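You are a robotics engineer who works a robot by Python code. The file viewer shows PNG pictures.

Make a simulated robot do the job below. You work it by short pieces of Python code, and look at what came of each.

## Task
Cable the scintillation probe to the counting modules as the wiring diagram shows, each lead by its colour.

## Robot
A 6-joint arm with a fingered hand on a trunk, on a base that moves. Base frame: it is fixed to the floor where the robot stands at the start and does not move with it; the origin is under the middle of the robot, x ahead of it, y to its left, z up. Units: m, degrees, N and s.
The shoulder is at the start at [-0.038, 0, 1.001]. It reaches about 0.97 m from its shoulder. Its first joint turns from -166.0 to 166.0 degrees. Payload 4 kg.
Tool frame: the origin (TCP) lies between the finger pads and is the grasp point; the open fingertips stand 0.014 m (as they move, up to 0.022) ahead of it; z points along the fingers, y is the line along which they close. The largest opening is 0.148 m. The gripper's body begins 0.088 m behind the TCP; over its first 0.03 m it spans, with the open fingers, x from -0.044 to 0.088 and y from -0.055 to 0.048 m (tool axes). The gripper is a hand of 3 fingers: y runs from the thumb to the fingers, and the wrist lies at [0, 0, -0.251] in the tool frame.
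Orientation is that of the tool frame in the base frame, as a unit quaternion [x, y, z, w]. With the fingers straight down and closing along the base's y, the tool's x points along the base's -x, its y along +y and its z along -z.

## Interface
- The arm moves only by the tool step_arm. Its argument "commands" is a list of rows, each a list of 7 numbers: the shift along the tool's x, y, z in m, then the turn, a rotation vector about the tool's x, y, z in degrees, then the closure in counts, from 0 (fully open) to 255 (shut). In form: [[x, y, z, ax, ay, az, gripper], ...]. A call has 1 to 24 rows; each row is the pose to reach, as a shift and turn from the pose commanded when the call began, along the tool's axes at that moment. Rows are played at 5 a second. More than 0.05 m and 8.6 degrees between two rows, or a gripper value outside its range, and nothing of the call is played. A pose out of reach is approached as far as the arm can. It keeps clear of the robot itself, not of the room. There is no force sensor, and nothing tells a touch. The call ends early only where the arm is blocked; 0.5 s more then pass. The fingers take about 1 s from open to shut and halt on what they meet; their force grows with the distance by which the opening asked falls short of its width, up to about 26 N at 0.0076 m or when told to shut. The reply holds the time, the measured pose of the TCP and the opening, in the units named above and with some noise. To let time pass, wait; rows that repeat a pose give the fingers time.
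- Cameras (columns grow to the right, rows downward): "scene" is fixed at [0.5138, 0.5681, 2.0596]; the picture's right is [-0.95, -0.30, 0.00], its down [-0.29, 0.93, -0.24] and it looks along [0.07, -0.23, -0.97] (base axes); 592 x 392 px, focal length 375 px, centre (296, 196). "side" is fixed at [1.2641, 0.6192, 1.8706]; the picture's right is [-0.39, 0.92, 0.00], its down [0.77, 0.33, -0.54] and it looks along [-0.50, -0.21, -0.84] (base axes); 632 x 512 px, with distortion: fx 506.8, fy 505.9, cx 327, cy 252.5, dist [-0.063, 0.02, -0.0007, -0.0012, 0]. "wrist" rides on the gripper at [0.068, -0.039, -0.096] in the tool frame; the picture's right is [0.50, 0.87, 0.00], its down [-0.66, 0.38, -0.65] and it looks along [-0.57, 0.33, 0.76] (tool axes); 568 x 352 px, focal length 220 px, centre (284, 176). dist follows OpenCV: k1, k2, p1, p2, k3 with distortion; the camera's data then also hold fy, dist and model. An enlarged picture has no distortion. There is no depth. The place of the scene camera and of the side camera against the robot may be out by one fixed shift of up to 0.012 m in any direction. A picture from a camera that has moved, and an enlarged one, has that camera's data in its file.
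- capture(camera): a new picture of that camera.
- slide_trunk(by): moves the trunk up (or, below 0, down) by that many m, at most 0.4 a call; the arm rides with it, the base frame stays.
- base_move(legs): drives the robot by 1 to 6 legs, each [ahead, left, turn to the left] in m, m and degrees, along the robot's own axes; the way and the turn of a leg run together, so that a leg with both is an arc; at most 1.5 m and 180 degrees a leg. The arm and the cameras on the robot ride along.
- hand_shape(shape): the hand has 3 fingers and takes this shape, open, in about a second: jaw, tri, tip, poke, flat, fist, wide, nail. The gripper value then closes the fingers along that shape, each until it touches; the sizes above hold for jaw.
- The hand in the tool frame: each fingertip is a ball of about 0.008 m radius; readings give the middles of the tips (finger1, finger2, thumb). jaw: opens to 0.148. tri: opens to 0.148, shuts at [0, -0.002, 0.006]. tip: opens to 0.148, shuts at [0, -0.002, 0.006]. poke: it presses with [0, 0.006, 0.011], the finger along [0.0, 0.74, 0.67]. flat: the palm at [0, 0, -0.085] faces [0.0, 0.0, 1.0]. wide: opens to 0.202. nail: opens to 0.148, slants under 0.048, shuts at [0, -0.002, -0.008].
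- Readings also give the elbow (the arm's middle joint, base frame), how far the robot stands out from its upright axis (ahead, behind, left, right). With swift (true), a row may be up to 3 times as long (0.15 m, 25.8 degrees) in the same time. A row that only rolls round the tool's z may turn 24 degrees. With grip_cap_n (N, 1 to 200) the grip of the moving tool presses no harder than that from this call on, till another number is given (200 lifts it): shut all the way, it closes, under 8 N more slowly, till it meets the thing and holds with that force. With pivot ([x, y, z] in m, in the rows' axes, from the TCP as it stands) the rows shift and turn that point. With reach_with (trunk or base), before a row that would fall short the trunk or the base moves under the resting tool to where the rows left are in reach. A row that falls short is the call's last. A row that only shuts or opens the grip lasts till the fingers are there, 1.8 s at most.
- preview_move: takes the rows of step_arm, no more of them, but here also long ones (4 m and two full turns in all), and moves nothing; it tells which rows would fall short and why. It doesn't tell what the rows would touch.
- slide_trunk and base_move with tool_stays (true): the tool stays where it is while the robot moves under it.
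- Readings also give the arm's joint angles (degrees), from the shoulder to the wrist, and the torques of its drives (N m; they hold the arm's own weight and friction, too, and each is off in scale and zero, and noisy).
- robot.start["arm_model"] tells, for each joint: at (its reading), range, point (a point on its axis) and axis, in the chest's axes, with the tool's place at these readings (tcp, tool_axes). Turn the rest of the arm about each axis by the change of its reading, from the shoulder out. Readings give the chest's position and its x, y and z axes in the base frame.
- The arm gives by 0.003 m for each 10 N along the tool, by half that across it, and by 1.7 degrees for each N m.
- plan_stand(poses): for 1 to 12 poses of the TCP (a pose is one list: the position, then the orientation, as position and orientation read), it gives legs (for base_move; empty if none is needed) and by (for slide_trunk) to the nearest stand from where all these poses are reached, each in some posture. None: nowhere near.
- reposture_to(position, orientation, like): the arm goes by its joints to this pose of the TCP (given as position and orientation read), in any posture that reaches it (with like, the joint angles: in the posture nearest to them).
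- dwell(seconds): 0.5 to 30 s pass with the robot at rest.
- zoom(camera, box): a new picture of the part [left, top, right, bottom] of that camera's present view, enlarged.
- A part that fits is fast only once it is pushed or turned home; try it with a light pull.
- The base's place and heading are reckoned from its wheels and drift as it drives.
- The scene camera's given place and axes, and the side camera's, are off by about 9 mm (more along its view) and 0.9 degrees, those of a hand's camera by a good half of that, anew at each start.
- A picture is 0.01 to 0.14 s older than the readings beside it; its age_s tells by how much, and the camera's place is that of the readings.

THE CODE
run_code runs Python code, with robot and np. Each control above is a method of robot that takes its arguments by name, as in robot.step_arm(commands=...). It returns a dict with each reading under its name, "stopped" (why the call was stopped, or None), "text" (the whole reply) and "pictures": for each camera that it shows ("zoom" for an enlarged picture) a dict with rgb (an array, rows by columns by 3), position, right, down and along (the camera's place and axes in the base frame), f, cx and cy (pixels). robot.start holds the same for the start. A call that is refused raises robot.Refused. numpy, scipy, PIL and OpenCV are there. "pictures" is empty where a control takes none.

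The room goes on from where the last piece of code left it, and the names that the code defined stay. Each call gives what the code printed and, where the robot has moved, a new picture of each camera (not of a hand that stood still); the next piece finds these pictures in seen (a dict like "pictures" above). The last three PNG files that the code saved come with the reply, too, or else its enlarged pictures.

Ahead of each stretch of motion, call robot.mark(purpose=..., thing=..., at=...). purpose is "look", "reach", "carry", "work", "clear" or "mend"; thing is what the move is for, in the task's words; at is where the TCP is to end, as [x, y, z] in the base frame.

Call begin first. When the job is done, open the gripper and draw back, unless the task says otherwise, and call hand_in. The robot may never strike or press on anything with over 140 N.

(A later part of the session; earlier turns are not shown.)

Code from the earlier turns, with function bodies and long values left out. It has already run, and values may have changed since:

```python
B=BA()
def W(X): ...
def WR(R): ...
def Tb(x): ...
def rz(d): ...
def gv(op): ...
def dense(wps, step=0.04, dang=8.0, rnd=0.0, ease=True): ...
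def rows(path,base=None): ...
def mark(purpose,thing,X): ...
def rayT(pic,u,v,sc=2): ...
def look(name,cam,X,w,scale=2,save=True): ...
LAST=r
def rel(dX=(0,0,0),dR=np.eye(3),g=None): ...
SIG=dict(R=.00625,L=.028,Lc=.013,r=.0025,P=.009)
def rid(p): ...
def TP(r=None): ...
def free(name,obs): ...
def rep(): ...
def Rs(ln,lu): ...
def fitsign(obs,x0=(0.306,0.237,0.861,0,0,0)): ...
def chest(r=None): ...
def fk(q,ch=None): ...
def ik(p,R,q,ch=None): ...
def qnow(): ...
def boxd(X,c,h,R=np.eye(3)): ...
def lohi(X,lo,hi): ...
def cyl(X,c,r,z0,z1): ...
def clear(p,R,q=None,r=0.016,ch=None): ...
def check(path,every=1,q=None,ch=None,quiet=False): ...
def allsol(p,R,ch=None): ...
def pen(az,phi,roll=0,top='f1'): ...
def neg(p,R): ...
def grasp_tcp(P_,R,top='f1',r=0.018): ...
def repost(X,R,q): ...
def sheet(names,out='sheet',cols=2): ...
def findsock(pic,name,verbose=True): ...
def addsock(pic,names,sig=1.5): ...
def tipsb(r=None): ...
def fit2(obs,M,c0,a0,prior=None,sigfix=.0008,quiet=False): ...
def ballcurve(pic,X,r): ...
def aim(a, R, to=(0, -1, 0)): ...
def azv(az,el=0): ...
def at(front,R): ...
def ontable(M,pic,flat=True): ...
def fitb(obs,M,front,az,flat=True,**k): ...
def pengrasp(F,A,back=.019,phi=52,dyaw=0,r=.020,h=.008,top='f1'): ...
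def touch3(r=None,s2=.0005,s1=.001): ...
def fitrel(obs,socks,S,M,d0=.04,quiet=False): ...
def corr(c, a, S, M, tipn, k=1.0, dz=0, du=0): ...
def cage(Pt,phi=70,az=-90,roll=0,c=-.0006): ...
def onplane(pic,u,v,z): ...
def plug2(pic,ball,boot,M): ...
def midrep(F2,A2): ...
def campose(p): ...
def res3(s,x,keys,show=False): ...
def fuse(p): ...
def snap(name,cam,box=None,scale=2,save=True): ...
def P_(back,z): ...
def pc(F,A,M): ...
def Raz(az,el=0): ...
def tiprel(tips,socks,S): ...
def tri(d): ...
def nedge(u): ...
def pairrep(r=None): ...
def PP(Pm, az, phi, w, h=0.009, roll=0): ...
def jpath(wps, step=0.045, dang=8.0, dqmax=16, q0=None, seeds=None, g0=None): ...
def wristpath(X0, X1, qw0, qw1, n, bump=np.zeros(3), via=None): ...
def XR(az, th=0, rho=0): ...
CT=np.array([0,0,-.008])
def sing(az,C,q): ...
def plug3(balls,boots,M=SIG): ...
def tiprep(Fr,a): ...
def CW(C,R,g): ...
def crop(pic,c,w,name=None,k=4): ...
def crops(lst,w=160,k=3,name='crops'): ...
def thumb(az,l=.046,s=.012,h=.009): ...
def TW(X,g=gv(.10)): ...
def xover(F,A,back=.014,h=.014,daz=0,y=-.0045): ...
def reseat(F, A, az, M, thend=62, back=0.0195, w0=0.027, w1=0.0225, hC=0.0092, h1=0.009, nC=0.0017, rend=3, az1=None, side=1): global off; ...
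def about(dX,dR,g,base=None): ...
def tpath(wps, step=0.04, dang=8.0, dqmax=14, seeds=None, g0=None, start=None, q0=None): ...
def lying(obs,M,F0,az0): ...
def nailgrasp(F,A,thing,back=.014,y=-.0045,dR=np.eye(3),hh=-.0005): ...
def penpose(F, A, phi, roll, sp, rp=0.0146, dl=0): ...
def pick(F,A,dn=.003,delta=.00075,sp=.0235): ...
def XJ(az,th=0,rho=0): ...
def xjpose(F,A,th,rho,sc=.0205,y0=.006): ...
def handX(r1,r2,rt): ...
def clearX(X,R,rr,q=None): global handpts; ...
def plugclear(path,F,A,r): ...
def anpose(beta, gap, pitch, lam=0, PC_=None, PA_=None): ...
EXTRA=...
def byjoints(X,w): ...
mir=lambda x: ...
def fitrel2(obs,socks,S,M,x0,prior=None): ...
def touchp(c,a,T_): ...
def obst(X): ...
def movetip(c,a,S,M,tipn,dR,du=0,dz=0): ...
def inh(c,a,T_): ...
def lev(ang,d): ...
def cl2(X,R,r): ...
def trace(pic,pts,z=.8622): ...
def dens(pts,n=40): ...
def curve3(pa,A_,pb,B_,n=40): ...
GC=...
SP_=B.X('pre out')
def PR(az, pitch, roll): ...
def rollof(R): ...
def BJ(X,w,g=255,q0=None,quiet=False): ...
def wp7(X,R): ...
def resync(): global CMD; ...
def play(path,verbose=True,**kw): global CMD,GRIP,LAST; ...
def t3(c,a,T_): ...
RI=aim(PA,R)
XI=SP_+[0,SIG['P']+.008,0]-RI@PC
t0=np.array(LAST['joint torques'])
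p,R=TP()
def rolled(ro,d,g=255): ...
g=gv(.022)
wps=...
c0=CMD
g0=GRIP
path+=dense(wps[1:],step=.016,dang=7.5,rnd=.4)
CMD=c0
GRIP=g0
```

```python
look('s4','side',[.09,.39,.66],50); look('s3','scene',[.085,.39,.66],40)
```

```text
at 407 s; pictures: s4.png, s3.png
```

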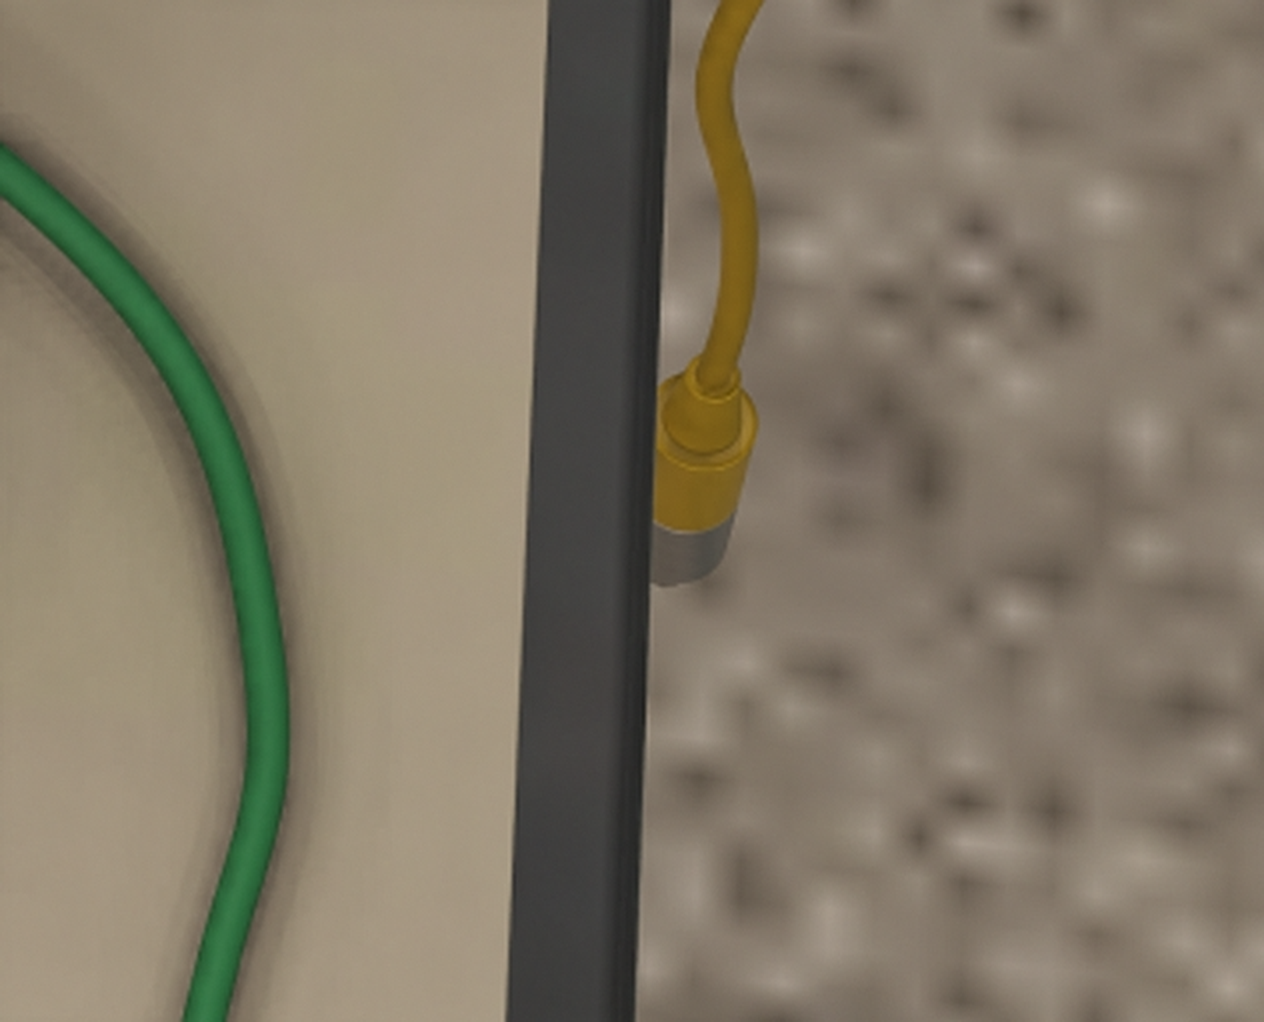

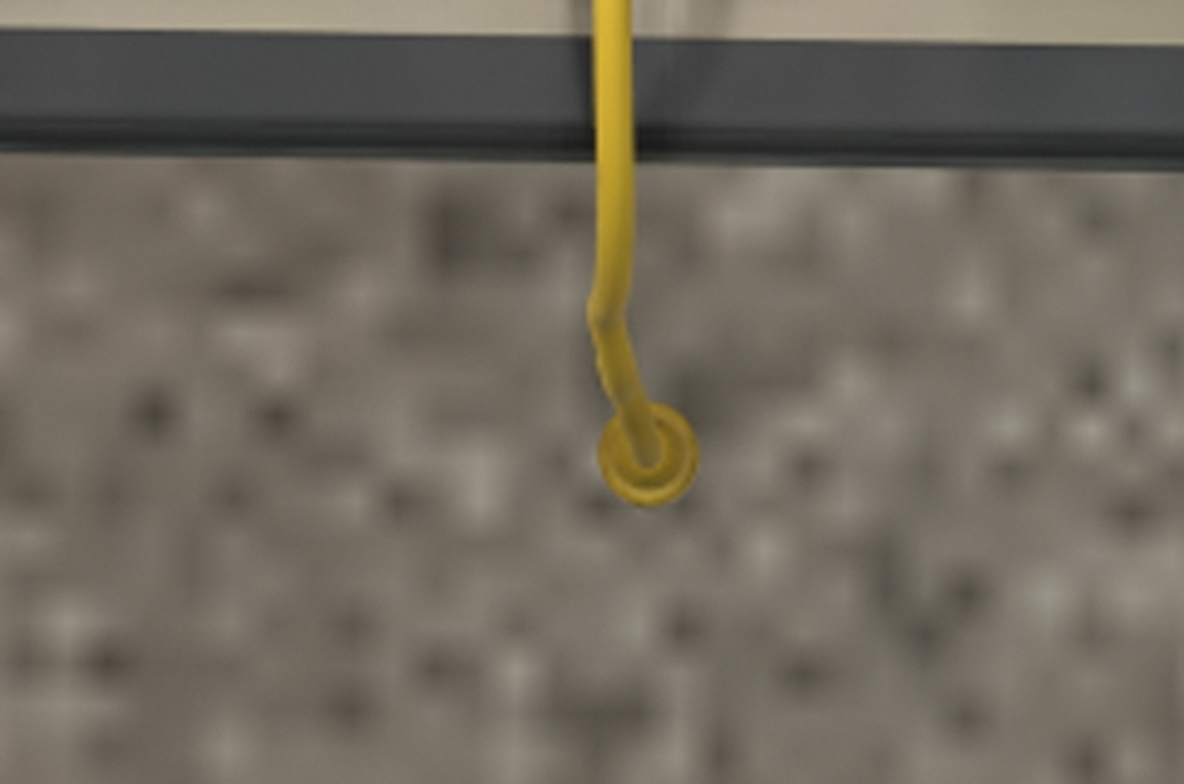

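```python
Rr0,e=tri({'s4':(706,422),'s3':(648,455)}); print(Rr0,e); Bt,e=tri({'s4':(713,378),'s3':(647,452)}); Fr_,e2=tri({'s4':(679,548),'s3':(650,452)}); print(Bt,Fr_,e,e2)
AH=(Fr_-Bt)/np.linalg.norm(Fr_-Bt); FH=Rr0+AH*SIG['L']; print('axis',AH,'front',FH)
print(rayT('s3',648,455))
def mv(X,R,g): return (np.array(X,float),R,g)
for az,phi in ((-90,25),(-100,28),(-110,28)):
    R_=pen(az,phi); C_=FH-AH*.018; X_=C_-R_@CT
    q_,e=ik(X_,R_,np.array([30,75,125,-15,-50,50.])); P_,_,pts,ax=fk(q_)
    print(az,phi,X_.round(3),q_.round(0),'elbow',pts[2].round(3),'wrist',pts[4].round(3),clear(X_,R_,q_,.02)['table'],'cam',(X_+R_@[.074,-.043,-.105]).round(3))
    X2=X_+rz(az+90)@[0,.04,0]; q_,e=ik(X2,R_,q_); print('   standoff',q_.round(0),robot.plan_stand(poses=[wp7(X2,R_)]).get('legs'))
```

```text
[0.0765 0.3972 0.6561] [np.float64(0.2), np.float64(0.2)]
[0.0764 0.397  0.6657] [0.0771 0.3968 0.6284] [np.float64(0.0), np.float64(0.0)] [np.float64(1.0), np.float64(1.0)]
axis [ 0.0205 -0.0048 -0.9998] front [0.0771 0.3971 0.6289]
(array([0.042 , 0.44  , 2.0571]), array([ 0.0246, -0.0306, -0.9992]))
-90 25 [0.077 0.394 0.64 ] [ 38.  75. 132. -22. -55.  40.] elbow [0.002 0.368 1.18 ] wrist [0.077 0.5   0.867] (53, 'cam') cam [0.151 0.4   0.753]
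   standoff [ 44.  78. 135. -24. -59.  34.] []
-100 28 [0.076 0.393 0.64 ] [ 35.  78. 133. -16. -63.  47.] elbow [0.015 0.358 1.163] wrist [0.096 0.509 0.861] (51, 'cam') cam [0.151 0.392 0.753]
   standoff [ 40.  81. 137. -18. -69.  42.] []
-110 28 [0.075 0.394 0.64 ] [ 30.  78. 134.  -8. -65.  56.] elbow [0.042 0.342 1.159] wrist [0.116 0.504 0.861] (48, 'cam') cam [0.149 0.379 0.753]
   standoff [ 32.  82. 138.  -8. -73.  54.] [[-0.075, 0.0, 0.0]]
at 407 s; pictures: scene, wrist, side
```

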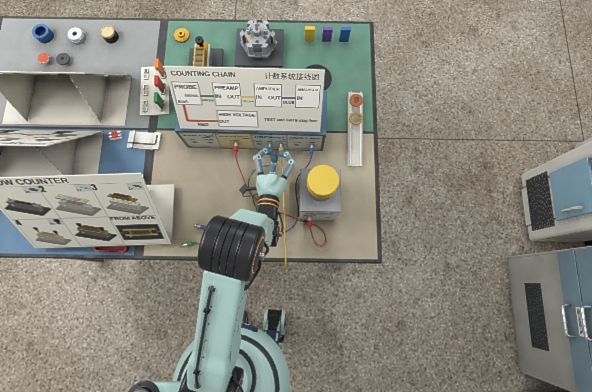

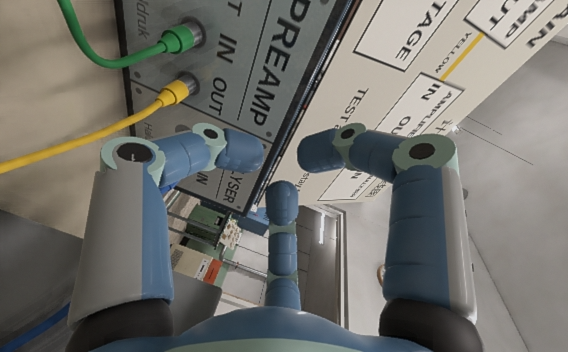

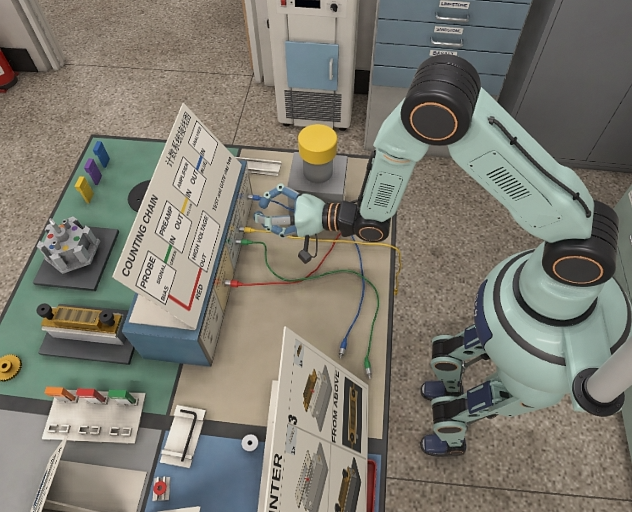

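```python
del EXTRA['ycord']
EXTRA['hang']=(np.vstack([np.c_[np.full(40,.077),np.full(40,.396),np.linspace(.62,.84,40)],np.c_[np.linspace(.1,.08,60),np.linspace(.04,.385,60),np.linspace(.914,.865,60)]]),.004)
g=gv(.04); RH=pen(-88,27); CH=FH-AH*.018; XH=CH-RH@CT
wps=[mv([.115,.15,1.035],PR(262,32,28),gv(.025)),mv([.06,.29,1.0],PR(262,58,12),gv(.025)),mv([-.015,.40,.93],pen(-88,17),gv(.025)),mv([-.01,.44,.84],pen(-84,15),gv(.025)),mv([.04,.442,.745],pen(-84,18),gv(.03)),mv([.075,.432,.68],pen(-86,22),g),mv(XH+[0,.014,.004],RH,g)]
path=tpath(wps,step=.04,dang=7.5,dqmax=12)
check(path,every=1); pv=robot.preview_move(commands=rows(path[:24])); print(pv['text'][:300])
```

```text
0 [0.113 0.068 1.006] [ 15.  38. 129. -10. -70.  12.] dq 4 
1 [0.114 0.087 1.017] [ 15.  32. 132. -10. -62.  17.] dq 8 
2 [0.115 0.106 1.026] [ 15.  26. 135. -10. -54.  23.] dq 8 
3 [0.115 0.126 1.032] [ 15.  21. 137. -10. -47.  29.] dq 7 
4 [0.115 0.145 1.035] [ 16.  17. 139. -10. -41.  36.] dq 7 
5 [0.114 0.165 1.034] [ 16.  14. 141. -12. -37.  43.] dq 7 
6 [0.109 0.188 1.031] [ 19.  11. 142. -18. -31.  54.] dq 10 
7 [0.1   0.213 1.026] [ 22.   9. 143. -29. -25.  65.] dq 12 
8 [0.089 0.235 1.019] [ 25.   8. 143. -41. -21.  76.] dq 12 
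9 [0.078 0.256 1.012] [ 28.   7. 143. -53. -18.  86.] dq 12 
10 [0.066 0.279 1.004] [ 31.   7. 144. -64. -16.  95.] dq 12 
11 [0.05  0.307 0.993] [ 35.   7. 145. -76. -16. 102.] dq 12 
12 [0.029 0.334 0.98 ] [ 40.   8. 144. -88. -17. 109.] dq 12 
13 [0.008 0.362 0.963] [  46.   11.  143. -100.  -18.  115.] dq 12 
14 [-0.011  0.389  0.942] [  51.   16.  142. -109.  -19.  120.] dq 10 
15 [-0.015  0.412  0.913] [  54.   21.  141. -107.  -19.  116.] dq 5 
16 [-0.014  0.424  0.894] [ 56.  24. 142. -98. -19. 104.] dq 12 
17 [-0.013  0.431  0.879] [ 56.  27. 143. -89. -19.  93.] dq 12 
18 [-0.012  0.436  0.864] [ 57.  30. 143. -79. -19.  81.] dq 12 
19 [-0.01   0.44   0.845] [ 56.  33. 143. -69. -19.  69.] dq 12 
20 [-0.004  0.441  0.82 ] [ 55.  38. 143. -58. -21.  57.] dq 12 
21 [0.011 0.442 0.792] [ 54.  44. 143. -46. -26.  45.] dq 12 
22 [0.032 0.442 0.76 ] [ 51.  51. 144. -36. -34.  36.] dq 11 
23 [0.052 0.441 0.726] [ 48.  59. 143. -29. -41.  33.] dq 8 
24 [0.072 0.435 0.692] [ 45.  67. 141. -26. -49.  33.] dq 8 
25 [0.077 0.419 0.657] [ 43.  74. 136. -25. -56.  34.] dq 8 
26 [0.077 0.408 0.644] [ 42.  77. 133. -26. -58.  36.] dq 3 
rows 27 max dq 12 {'table': (11, 'f30', 21), 'bin': (66, 'f30', 0), 'diag': (72, 'f30', 0), 'probe': (21, 'f150', 8), 'sign': (205, 'cam', 3), 'green': (61, 'f270', 0), 'gcord': (42, 'f270', 0), 'blue': (122, 'f150', 0), 'bcord': (68, 'f270', 0), 'yellow': (70, 'f270', 0), 'hang': (-12, 'f30', 25)}
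every row is in reach
fingertips at the last pose, as now bent (base frame): [[0.543, 0.569, 0.739], [0.519, 0.588, 0.73], [0.549, 0.601, 0.73]]
at 407 s; pictures: scene, wrist, side
```

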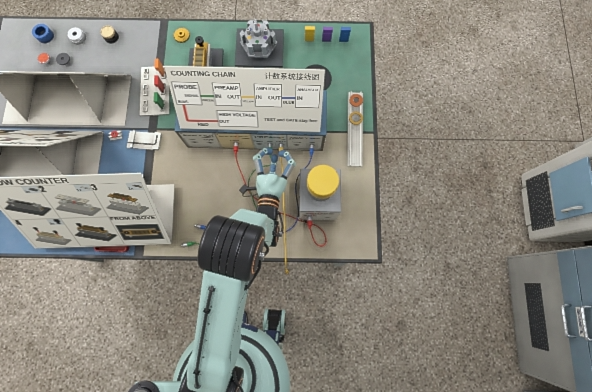

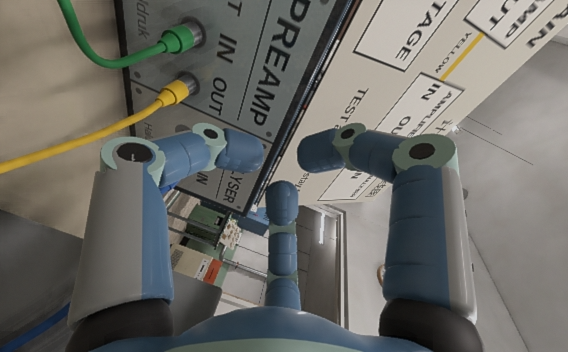

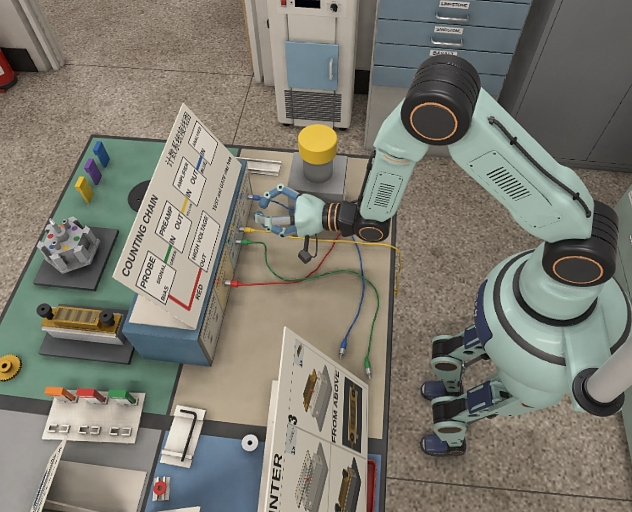

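```python
RH=pen(-88,27)@rz(-180); XH=CH-RH@CT
qH,_=ik(XH+[0,.014,.004],RH,np.array([42,77,133,-26,-58,-144.])); print(qH)
ww=[BJ([.112,.15,1.035],[-12,-42,-8],gv(.025)),BJ([.055,.29,1.0],[-25,-15,-45],gv(.025)),BJ([-.025,.40,.935],[-40,-11,-80],gv(.025)),BJ([-.02,.44,.845],[-45,-16,-105],gv(.025)),BJ([.035,.442,.745],[-36,-34,-130],gv(.03)),BJ([.075,.432,.68],[-27,-50,-143],g)]
path=tpath([w[0] for w in ww]+[mv(XH+[0,.014,.004],RH,g)],step=.04,dang=12,dqmax=14,seeds={**{i:w[1] for i,w in enumerate(ww)},6:qH})
check(path,every=2); pv=robot.preview_move(commands=rows(path[:24])); print(pv['text'][:300])
for i in range(8,len(path)):
    print(i,path[i][0].round(3),{k:v for k,v in clear(path[i][0],path[i][1],None,.008+.074*(1-path[i][2]/255)).items() if v[0]<25})
```

```text
[  41.7717   76.6896  133.4223  -25.52    -58.0861 -143.7887]
[0.112 0.15  1.035] [ 17.  17. 140. -12. -42.  -8.] [-97.  31.  74.]
[0.055 0.29  1.   ] [ 28.   6. 147. -25. -15. -45.] [-110.   55.  125.]
[-0.025  0.4    0.935] [ 46.  15. 148. -40. -11. -80.] [-127.   68.  173.]
[-0.02   0.44   0.845] [  52.   32.  144.  -45.  -16. -105.] [-110.   77.  179.]
[0.035 0.442 0.745] [  51.   54.  142.  -36.  -34. -130.] [-80.  73. 163.]
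[0.075 0.432 0.68 ] [  45.   69.  139.  -27.  -50. -143.] [-83.  68. 174.]
0 [0.112 0.075 1.012] [ 15.  35. 130. -10. -67.   7.] dq 7 
2 [0.112 0.149 1.035] [ 17.  17. 140. -12. -42.  -8.] dq 11 
4 [0.092 0.219 1.024] [ 21.   9. 144. -17. -26. -25.] dq 9 
5 [0.076 0.252 1.013] [ 24.   7. 146. -21. -19. -34.] dq 9 BAD
6 [0.058 0.285 1.002] [ 27.   6. 147. -24. -15. -44.] dq 10 BAD
7 [0.037 0.317 0.989] [ 32.   6. 148. -28. -14. -53.] dq 9 BAD
8 [0.012 0.345 0.976] [ 37.   8. 149. -32. -12. -61.] dq 8 BAD
9 [-0.012  0.373  0.959] [ 42.  11. 148. -36. -11. -69.] dq 9 BAD
10 [-0.025  0.4    0.935] [ 46.  15. 148. -40. -11. -80.] dq 11 BAD
11 [-0.024  0.422  0.902] [ 49.  21. 147. -43. -12. -90.] dq 10 BAD
12 [-0.022  0.437  0.865] [  51.   28.  146.  -45.  -14. -100.] dq 9 BAD
14 [0.004 0.442 0.791] [  52.   43.  143.  -41.  -24. -119.] dq 9 
16 [0.049 0.441 0.725] [  49.   58.  142.  -33.  -39. -135.] dq 8 
18 [0.077 0.419 0.657] [  43.   74.  136.  -26.  -55. -144.] dq 8 
19 [0.077 0.408 0.644] [  42.   77.  133.  -26.  -58. -144.] dq 3 
rows 20 max dq 13 {'table': (24, 'f150', 13), 'bin': (74, 'f30', 0), 'diag': (79, 'f30', 0), 'probe': (32, 'f270', 4), 'sign': (221, 'cam', 1), 'green': (72, 'f270', 0), 'gcord': (52, 'f270', 0), 'blue': (127, 'f270', 0), 'bcord': (63, 'f270', 0), 'yellow': (79, 'f270', 0), 'hang': (4, 'f150', 15)}
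would fall short: row 8, 9, 10, 11, 12 (row 8: joint 3 at its end (1 is at the shoulder); short by 0.041 m and 10.0 degrees; another posture of the arm reaches the last pose; with reach_with the robot looks for a place from which the rows are in reach)
fingertips at the last pose, as now bent (base 
8 [0.012 0.345 0.976] {}
9 [-0.012  0.373  0.959] {}
10 [-0.025  0.4    0.935] {}
11 [-0.024  0.422  0.902] {}
12 [-0.022  0.437  0.865] {}
13 [-0.015  0.441  0.826] {'table': (24, 'f150')}
14 [0.004 0.442 0.791] {'hang': (16, 'f150')}
15 [0.027 0.442 0.758] {'hang': (4, 'f150')}
16 [0.049 0.441 0.725] {'hang': (11, 'f150')}
17 [0.071 0.435 0.693] {'hang': (22, 'f150')}
18 [0.077 0.419 0.657] {'hang': (16, 'tip')}
19 [0.077 0.408 0.644] {'hang': (8, 'palm')}
at 407 s; pictures: scene, wrist, side
```

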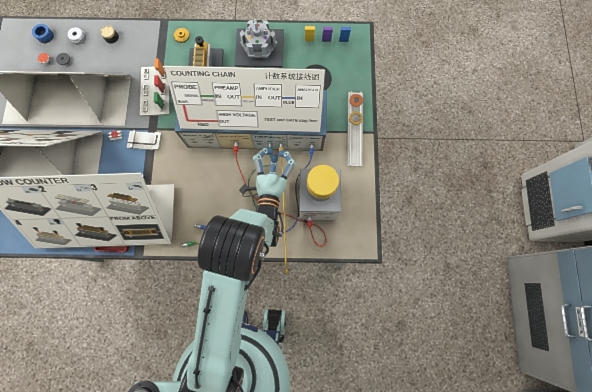

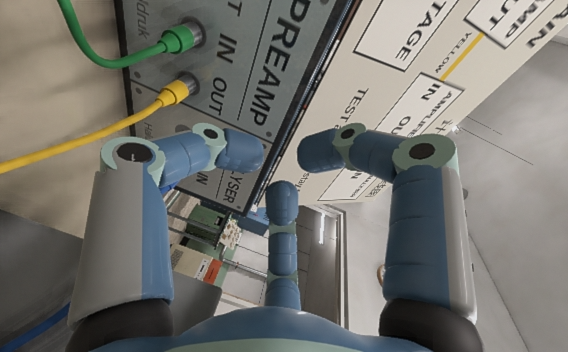

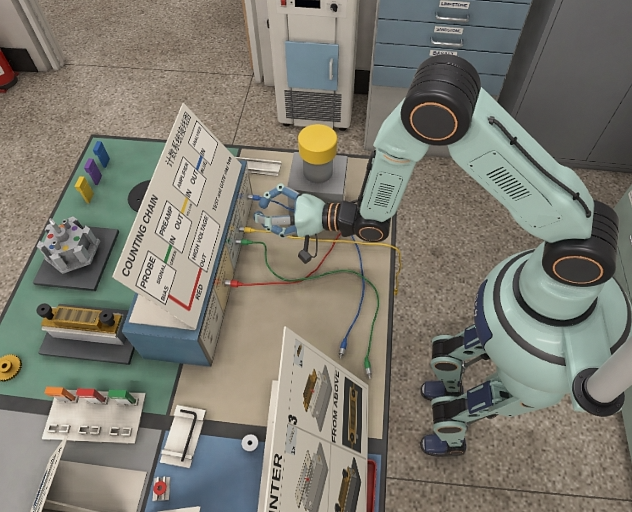

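```python
ww=[BJ([.112,.15,1.035],[-14,-41,-6],gv(.025)),BJ([.045,.28,1.0],[-46,-14,-22],gv(.025)),BJ([-.04,.395,.935],[-70,-12,-48],gv(.025)),BJ([-.03,.44,.845],[-60,-17,-88],gv(.025)),BJ([.03,.446,.745],[-37,-32,-129],gv(.03)),BJ([.075,.432,.68],[-27,-50,-143],g)]
path=tpath([w[0] for w in ww]+[mv(XH+[0,.014,.004],RH,g)],step=.04,dang=12,dqmax=14,seeds={**{i:w[1] for i,w in enumerate(ww)},6:qH})
check(path,every=2); pv=robot.preview_move(commands=rows(path[:24])); print(pv['text'][:300])
for i in range(3,len(path)):
    print(i,path[i][0].round(3),{k:v for k,v in clear(path[i][0],path[i][1],None,.008+.074*(1-path[i][2]/255)).items() if v[0]<30})
```

```text
[0.112 0.15  1.035] [ 17.  17. 140. -14. -41.  -6.] [-97.  32.  73.]
[0.045 0.28  1.   ] [ 31.   8. 144. -46. -14. -22.] [-106.   56.  117.]
[-0.04   0.395  0.935] [ 50.  16. 144. -70. -12. -48.] [-119.   69.  160.]
[-0.03   0.44   0.845] [ 56.  33. 142. -60. -17. -88.] [-99.  76. 163.]
[0.03  0.446 0.745] [  52.   53.  142.  -37.  -32. -129.] [-79.  74. 161.]
[0.075 0.432 0.68 ] [  45.   69.  139.  -27.  -50. -143.] [-83.  68. 174.]
0 [0.112 0.074 1.012] [ 15.  35. 130. -10. -67.   6.] dq 7 
2 [0.112 0.148 1.035] [ 17.  17. 139. -14. -42.  -6.] dq 12 
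4 [0.086 0.217 1.022] [ 23.   9. 142. -28. -23. -14.] dq 9 
6 [0.046 0.279 1.   ] [ 31.   8. 144. -46. -14. -22.] dq 8 
8 [-0.     0.337  0.975] [ 40.  10. 145. -60. -13. -32.] dq 7 
10 [-0.04   0.392  0.938] [ 50.  16. 144. -70. -12. -47.] dq 9 
12 [-0.035  0.431  0.877] [ 54.  27. 144. -65. -15. -74.] dq 14 
14 [-0.019  0.443  0.816] [  55.   39.  142.  -54.  -20. -101.] dq 14 
16 [0.025 0.446 0.753] [  52.   52.  142.  -39.  -30. -127.] dq 12 
18 [0.072 0.436 0.692] [  45.   66.  140.  -28.  -47. -142.] dq 9 
20 [0.077 0.408 0.644] [  42.   77.  133.  -26.  -58. -144.] dq 3 
rows 21 max dq 14 {'table': (25, 'f150', 13), 'bin': (73, 'f30', 0), 'diag': (79, 'f30', 0), 'probe': (26, 'f150', 6), 'sign': (222, 'cam', 1), 'green': (72, 'f270', 0), 'gcord': (52, 'f270', 0), 'blue': (126, 'f270', 0), 'bcord': (63, 'f270', 0), 'yellow': (78, 'f270', 0), 'hang': (8, 'f150', 16)}
every row is in reach
fingertips at the last pose, as now bent (base frame): [[0.565, 0.579, 0.642], [0.588, 0.56, 0.655], [0.558, 0.549, 0.655]]
3 [0.103 0.185 1.031] {}
4 [0.086 0.217 1.022] {'probe': (27, 'f270')}
5 [0.066 0.248 1.012] {'probe': (29, 'tip')}
6 [0.046 0.279 1.   ] {'probe': (26, 'f150')}
7 [0.024 0.309 0.988] {}
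8 [-0.     0.337  0.975] {}
9 [-0.024  0.365  0.96 ] {}
10 [-0.04   0.392  0.938] {}
11 [-0.039  0.415  0.907] {}
12 [-0.035  0.431  0.877] {}
13 [-0.03   0.44   0.846] {'table': (25, 'f150')}
14 [-0.019  0.443  0.816] {'table': (25, 'f150')}
15 [0.002 0.445 0.785] {'hang': (21, 'f150')}
16 [0.025 0.446 0.753] {'hang': (8, 'f150')}
17 [0.049 0.444 0.722] {'hang': (14, 'f150')}
18 [0.072 0.436 0.692] {'hang': (23, 'f150')}
19 [0.077 0.419 0.657] {'hang': (16, 'palm')}
20 [0.077 0.408 0.644] {'hang': (8, 'palm')}
at 407 s; pictures: scene, wrist, side
```

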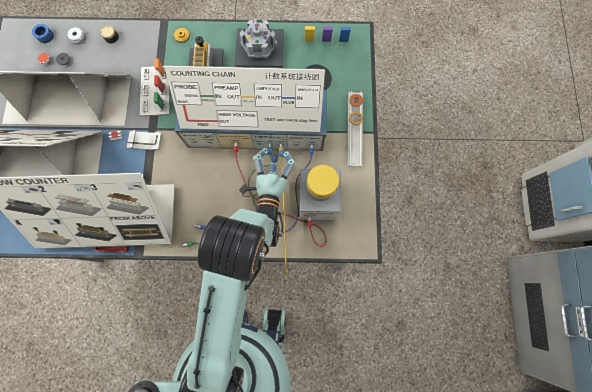

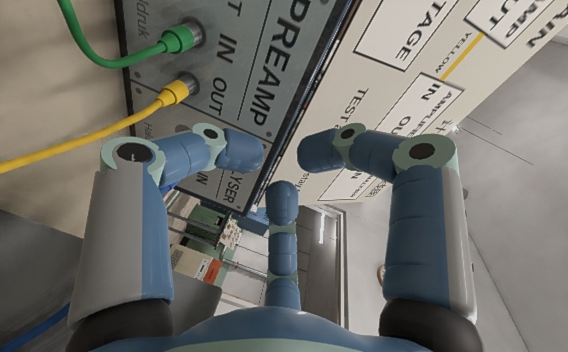

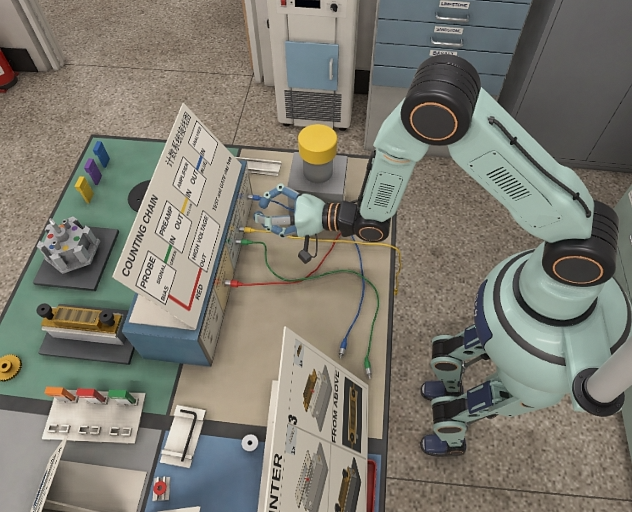

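```python
mark('reach','yellow lead',XH); play(path,swift=True)
snap('w1','wrist',[184,60,404,196]); look('s4','side',FH+[0,0,.02],70); look('s3','scene',FH,60)
```

```text
t 412.0 stopped None TCP [0.0774 0.4068 0.6447] z [ 0.0151 -0.454  -0.8909] yaz 29.2 w 0.0389
  cmd-meas mm [-0.5956  0.7813 -0.9167] deg [ 0.0189 -0.0209  0.0564]
  tips [[0.0241, 0.0136, -0.0077], [-0.024, 0.0144, -0.0075], [0.0005, -0.0289, -0.0077]] q [41.8, 76.7, 0.0, 133.6, -25.6, -58.3, -143.8] tau [0.74, -19.26, -0.37, 1.16, -0.16, -0.37, -0.01]
at 412 s; pictures: scene, wrist, side, w1.png, s4.png, s3.png
```

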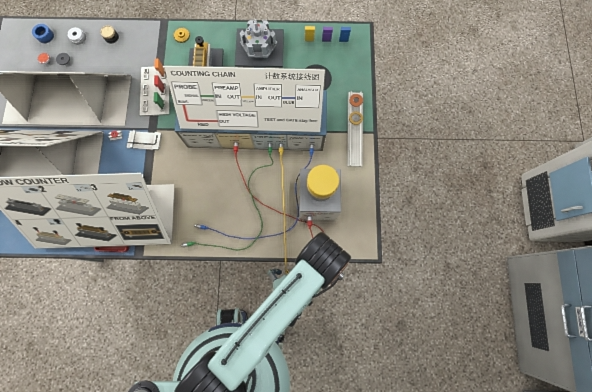

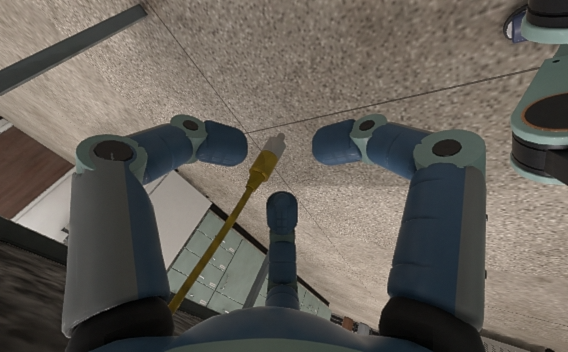

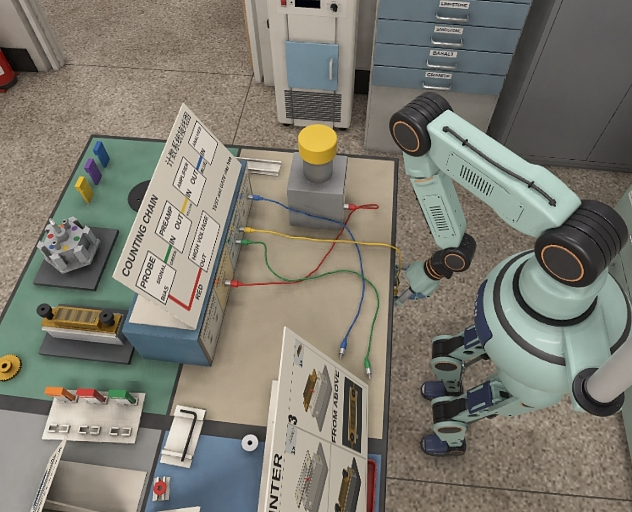

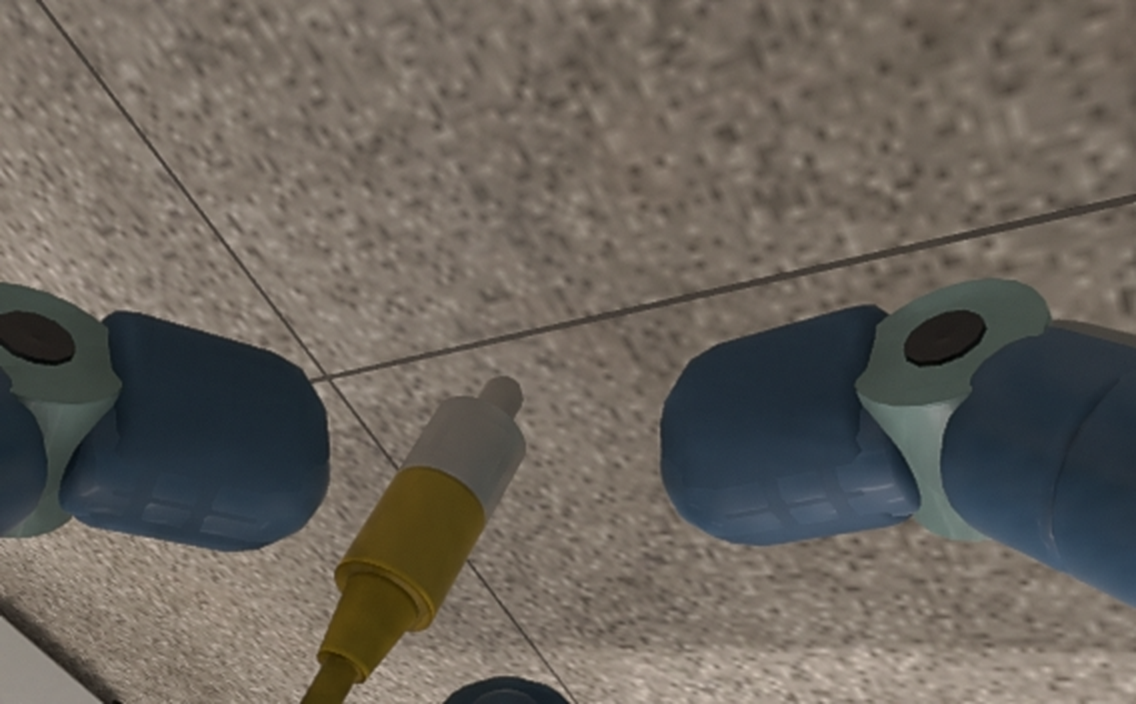

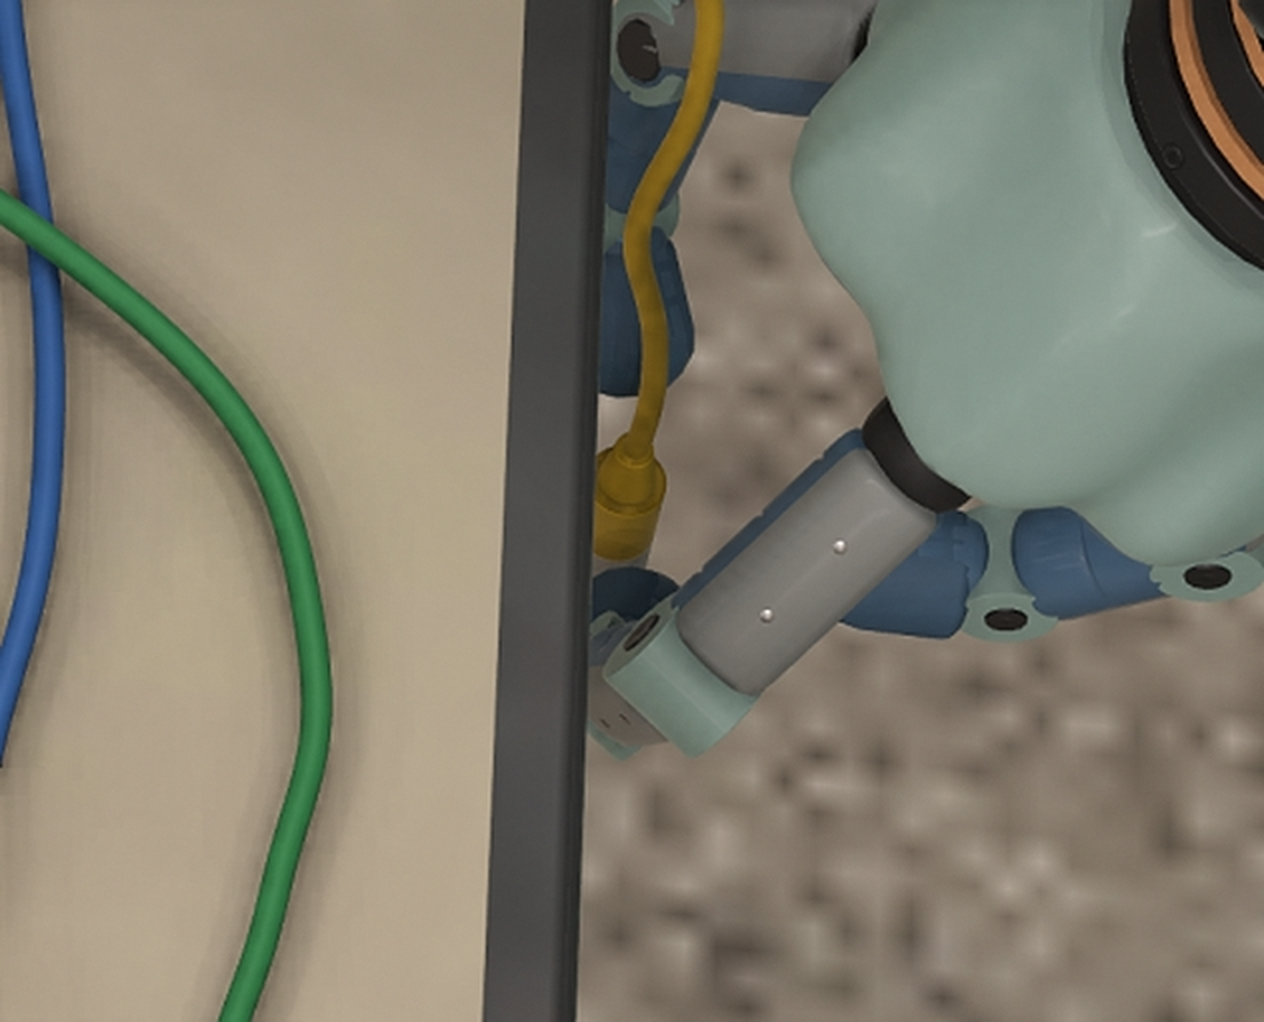

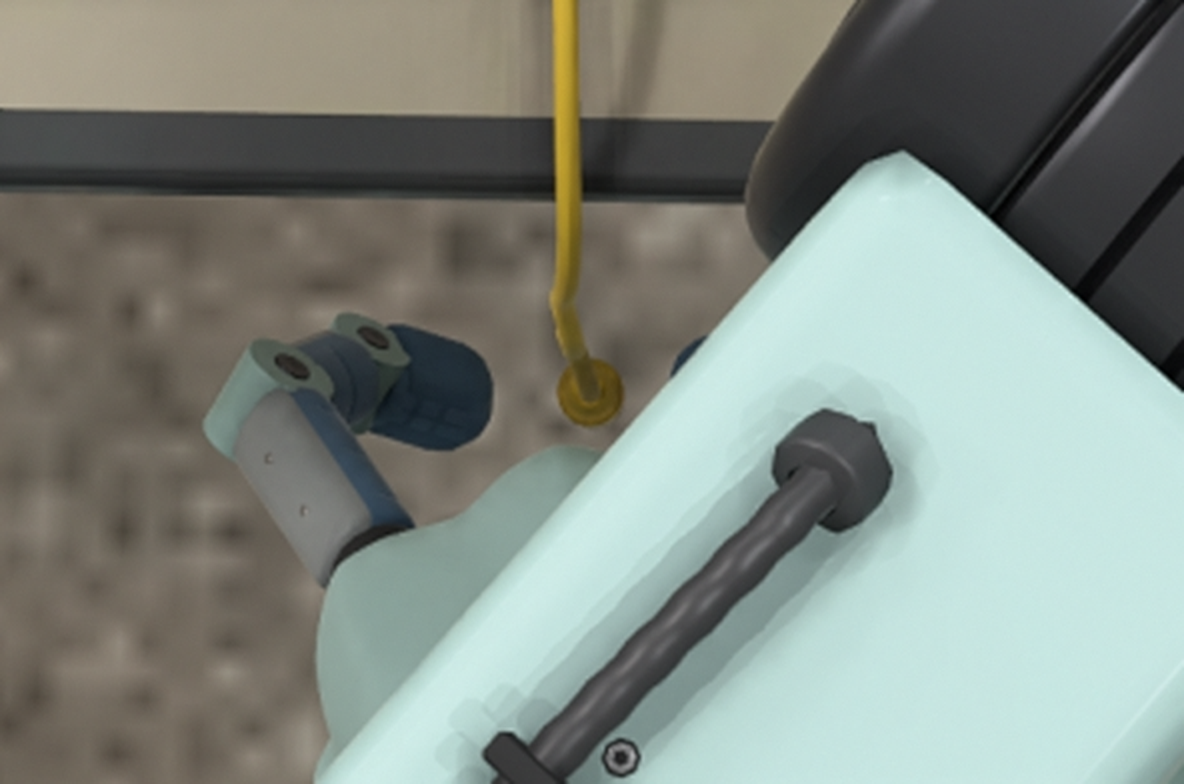

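```python
obs=[('w1','body',337,567),('w1','body',399,470),('w1','body',440,406),('w1','body',432,620),('w1','body',486,522),('w1','body',525,456),('w1','ball',503,394),('w1','col',445,472),('w1','rear',395,567),
     ('s4','body',665,490),('s4','body',654,535),('s4','rear',629,516),('s4','col',620,559)]
p,R=TP(); c,a=fit2(obs,SIG,R.T@(FH-p),R.T@AH,sigfix=.002)
F,A=p+R@c,R@a; tiprep(F,A); print('C',p+R@CT,'want',F-A*.0185)
```

```text
tool: front [-1.8 -2.1 22.4] axis [0.422 0.221 0.879] | bench front [0.0773 0.3956 0.6262] tip [0.0772 0.3958 0.6174] az 131.1 el -88.2
 res [-0.1 -0.4 -0.7 -0.3 -0.8  0.3 -0.5  0.4 -0.4 -2.7  1.3  0.4 -0.2  0.5 -0.8 -1.   0.8  1.1]
   f1 along -12.1 dist 40.9 height 1.0
   f2 along -32.0 dist 25.2 height -0.4
   th along -31.4 dist 25.3 height 0.6
   f1 along -12.1 dist 40.9 angle 130
   f2 along -32.0 dist 25.2 angle -151
   th along -31.4 dist 25.3 angle 49
C [0.0778 0.4117 0.6521] want [0.0777 0.3951 0.6447]
at 412 s; pictures: none, as the robot has not moved
```

```python
d=(F-A*.019)-(p+R@CT); I3=np.eye(3)
path=[about(d*.4,I3,gv(.036)),about(d*.8,I3,gv(.03)),about(d,I3,gv(.022)),about(d,I3,gv(.022)),about(d,I3,255),about(d,I3,255),about(d,I3,255)]
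mark('reach','yellow lead',path[-1][0]); play(path,grip_cap_n=10); pairrep()
snap('w1','wrist',[204,86,384,198]); look('s4','side',FH+[0,0,.02],70)
```

```text
t 414.4 stopped None TCP [0.0765 0.3905 0.6365] z [ 0.0198 -0.4549 -0.8903] yaz 29.3 w 0.0103
  cmd-meas mm [0.2829 0.4564 0.3821] deg [ 0.0772  0.1988 -0.1063]
  tips [[0.0095, 0.0045, -0.0092], [-0.0099, 0.0055, -0.0092], [-0.0003, -0.0127, -0.0096]] q [39.1, 76.9, 0.0, 131.0, -24.7, -56.6, -141.1] tau [0.63, -19.61, -0.37, 0.99, -0.04, -0.29, 0.03]
h [-220.1 -212.6 -212. ] pair dist 20.6 r [10.5 11.3 12.7] z [-9.2 -9.2 -9.6] w 0.0103
at 416 s; pictures: scene, wrist, side, w1.png, s4.png
```

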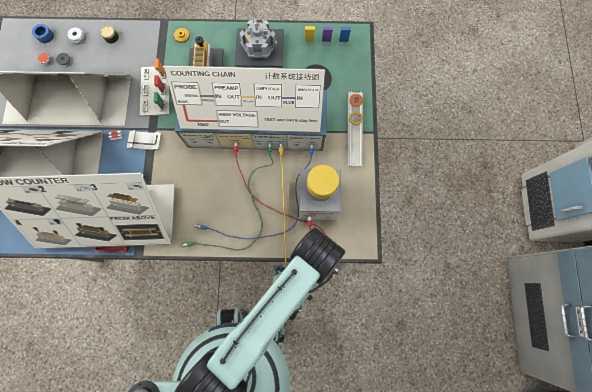

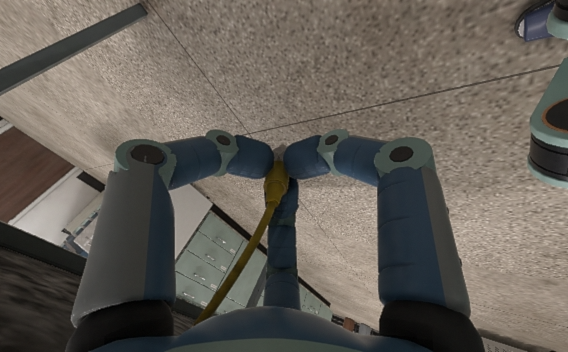

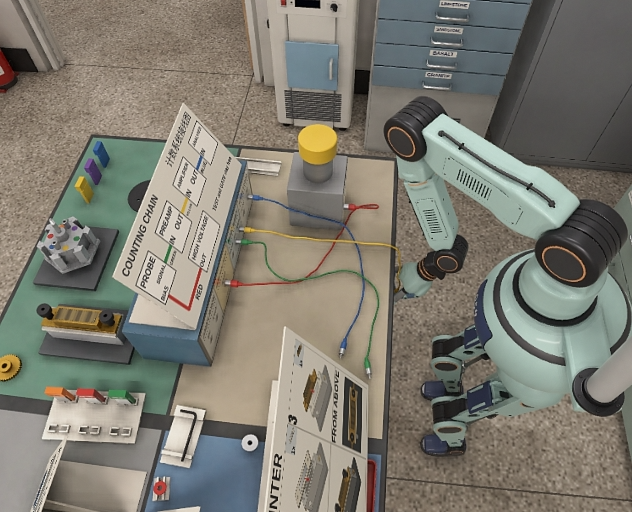

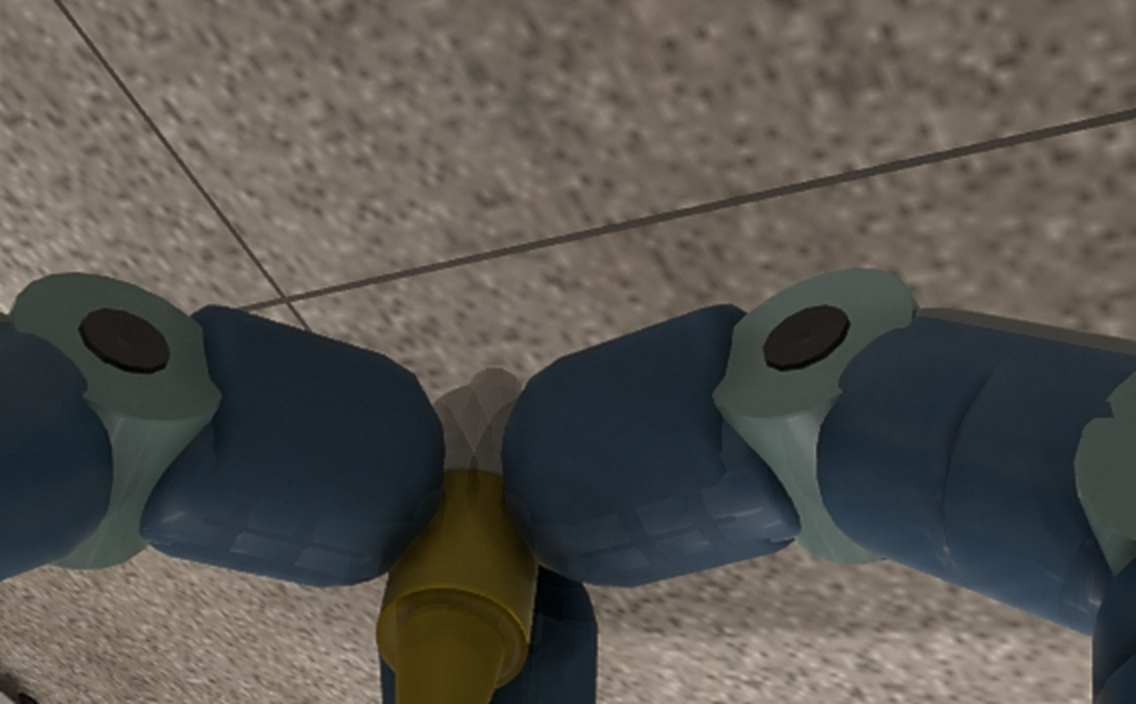

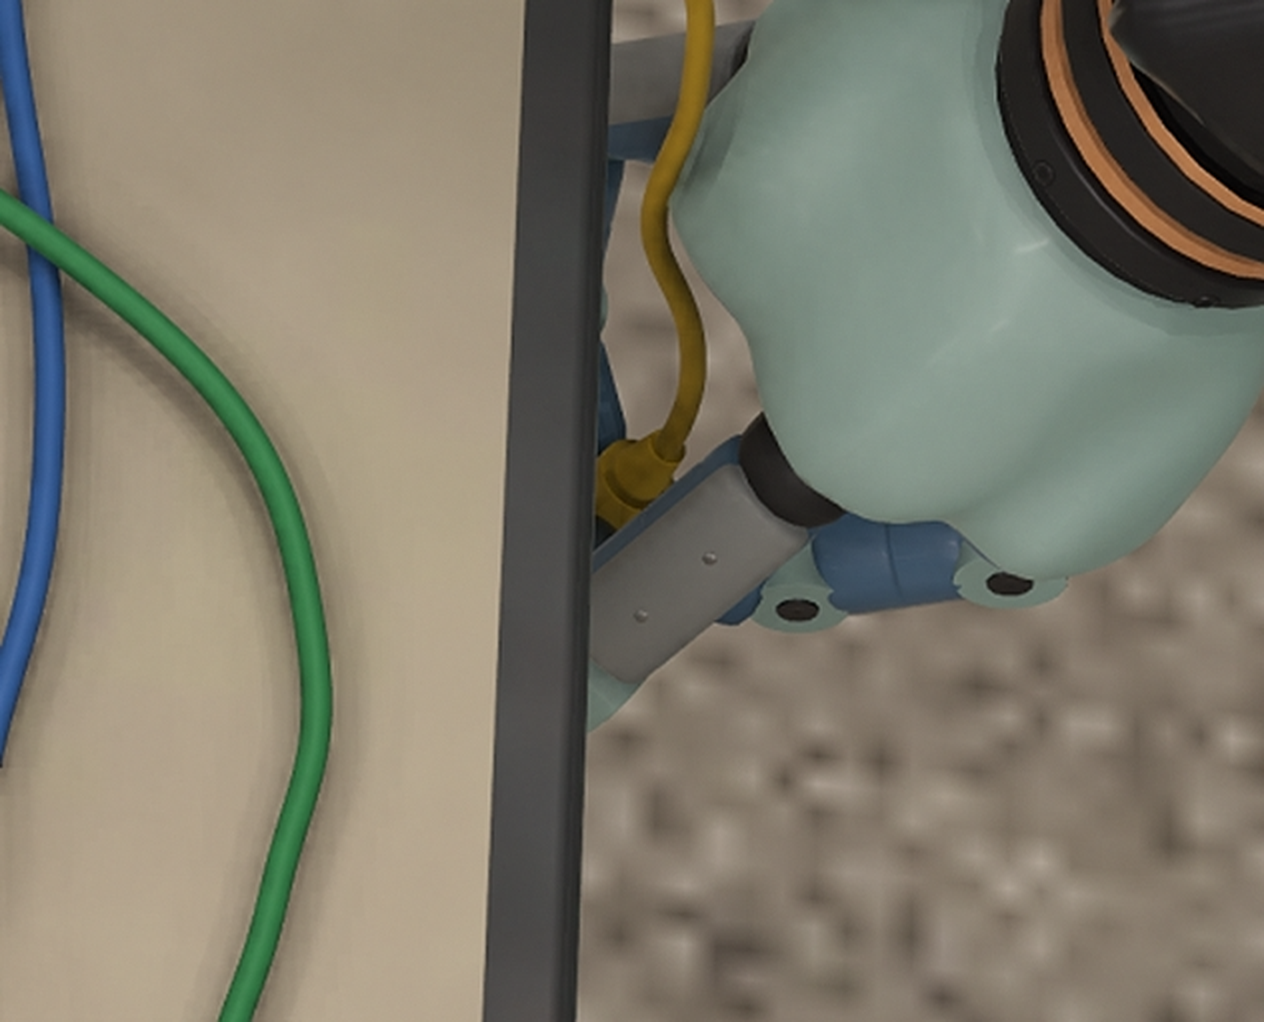

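```python
obs=[('w1','body',377,630),('w1','body',388,578),('w1','body',527,660),('w1','body',537,585),('w1','body',436,402),('w1','ball',495,394),('w1','col',474,469),('w1','rear',450,589),('w1','front',468,385)]
PC,PA=fit2(obs,SIG,[0,0,.01],[.15,0.05,1],touch3()); print('off z',np.degrees(np.arccos(PA[2])))
del EXTRA['hang']
EXTRA['red']=(np.array([B.X('hv out')+[0,n_,0] for n_ in np.arange(.004,.04,.006)]),.008)
SI=B.X('amp in'); SO=B.X('amp out')
for roll in (-30,-20,-10,0,10,20):
    RI=aim(PA,pen(-90,80,roll)); XI=SI-RI@PC
    qI,e=ik(XI,RI,np.array([-20,50,110,20,-70,60.]))
    print(roll,np.round(rollof(RI)),qI.round(0),{k:v for k,v in clear(XI,RI,qI,.013).items() if v[0]<40})
look('s2','side',[.42,.2,.95],300); look('s1','scene',[.42,.2,.95],200)
```

```text
tool: front [ 0.7 -0.2  6.7] axis [0.103 0.067 0.992] | bench front [0.0772 0.3885 0.6302] tip [0.0774 0.3855 0.622 ] az -86.2 el -70.0
 res [-0.5  0.2 -0.3 -0.3 -2.2  0.   1.9 -0.6 -1.2  0.7 -0.3 -0.3  0.6]
   f1 along -14.5 dist 11.9 height -4.1
   f2 along -16.5 dist 11.2 height 1.6
   th along -17.1 dist 11.4 height 1.6
off z 7.0690789450698786
-30 [-86.   6. -30.] [-17.  59. 108.  14. -77.  87.] {'table': (-1, 'f150'), 'bin': (4, 'f30'), 'sign': (17, 'fore')}
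-20 [-87.   6. -20.] [-17.  59. 108.  16. -76.  76.] {'table': (5, 'f150'), 'bin': (4, 'f30'), 'diag': (37, 'f30'), 'sign': (12, 'fore')}
-10 [-88.   7. -10.] [-18.  59. 108.  18. -76.  66.] {'table': (12, 'f150'), 'bin': (4, 'f30'), 'diag': (36, 'f30'), 'sign': (8, 'fore')}
0 [-90.   7.   0.] [-19.  59. 107.  20. -76.  55.] {'table': (18, 'palm'), 'bin': (4, 'f30'), 'diag': (35, 'f30'), 'sign': (3, 'fore')}
10 [-91.   7.  10.] [-19.  59. 107.  22. -76.  45.] {'table': (11, 'f270'), 'bin': (4, 'f30'), 'diag': (36, 'f30'), 'sign': (-3, 'fore')}
20 [-92.   7.  20.] [-20.  59. 107.  24. -76.  34.] {'table': (4, 'f270'), 'bin': (4, 'f30'), 'diag': (37, 'f30'), 'sign': (-8, 'fore')}
at 420 s; pictures: s2.png, s1.png
```

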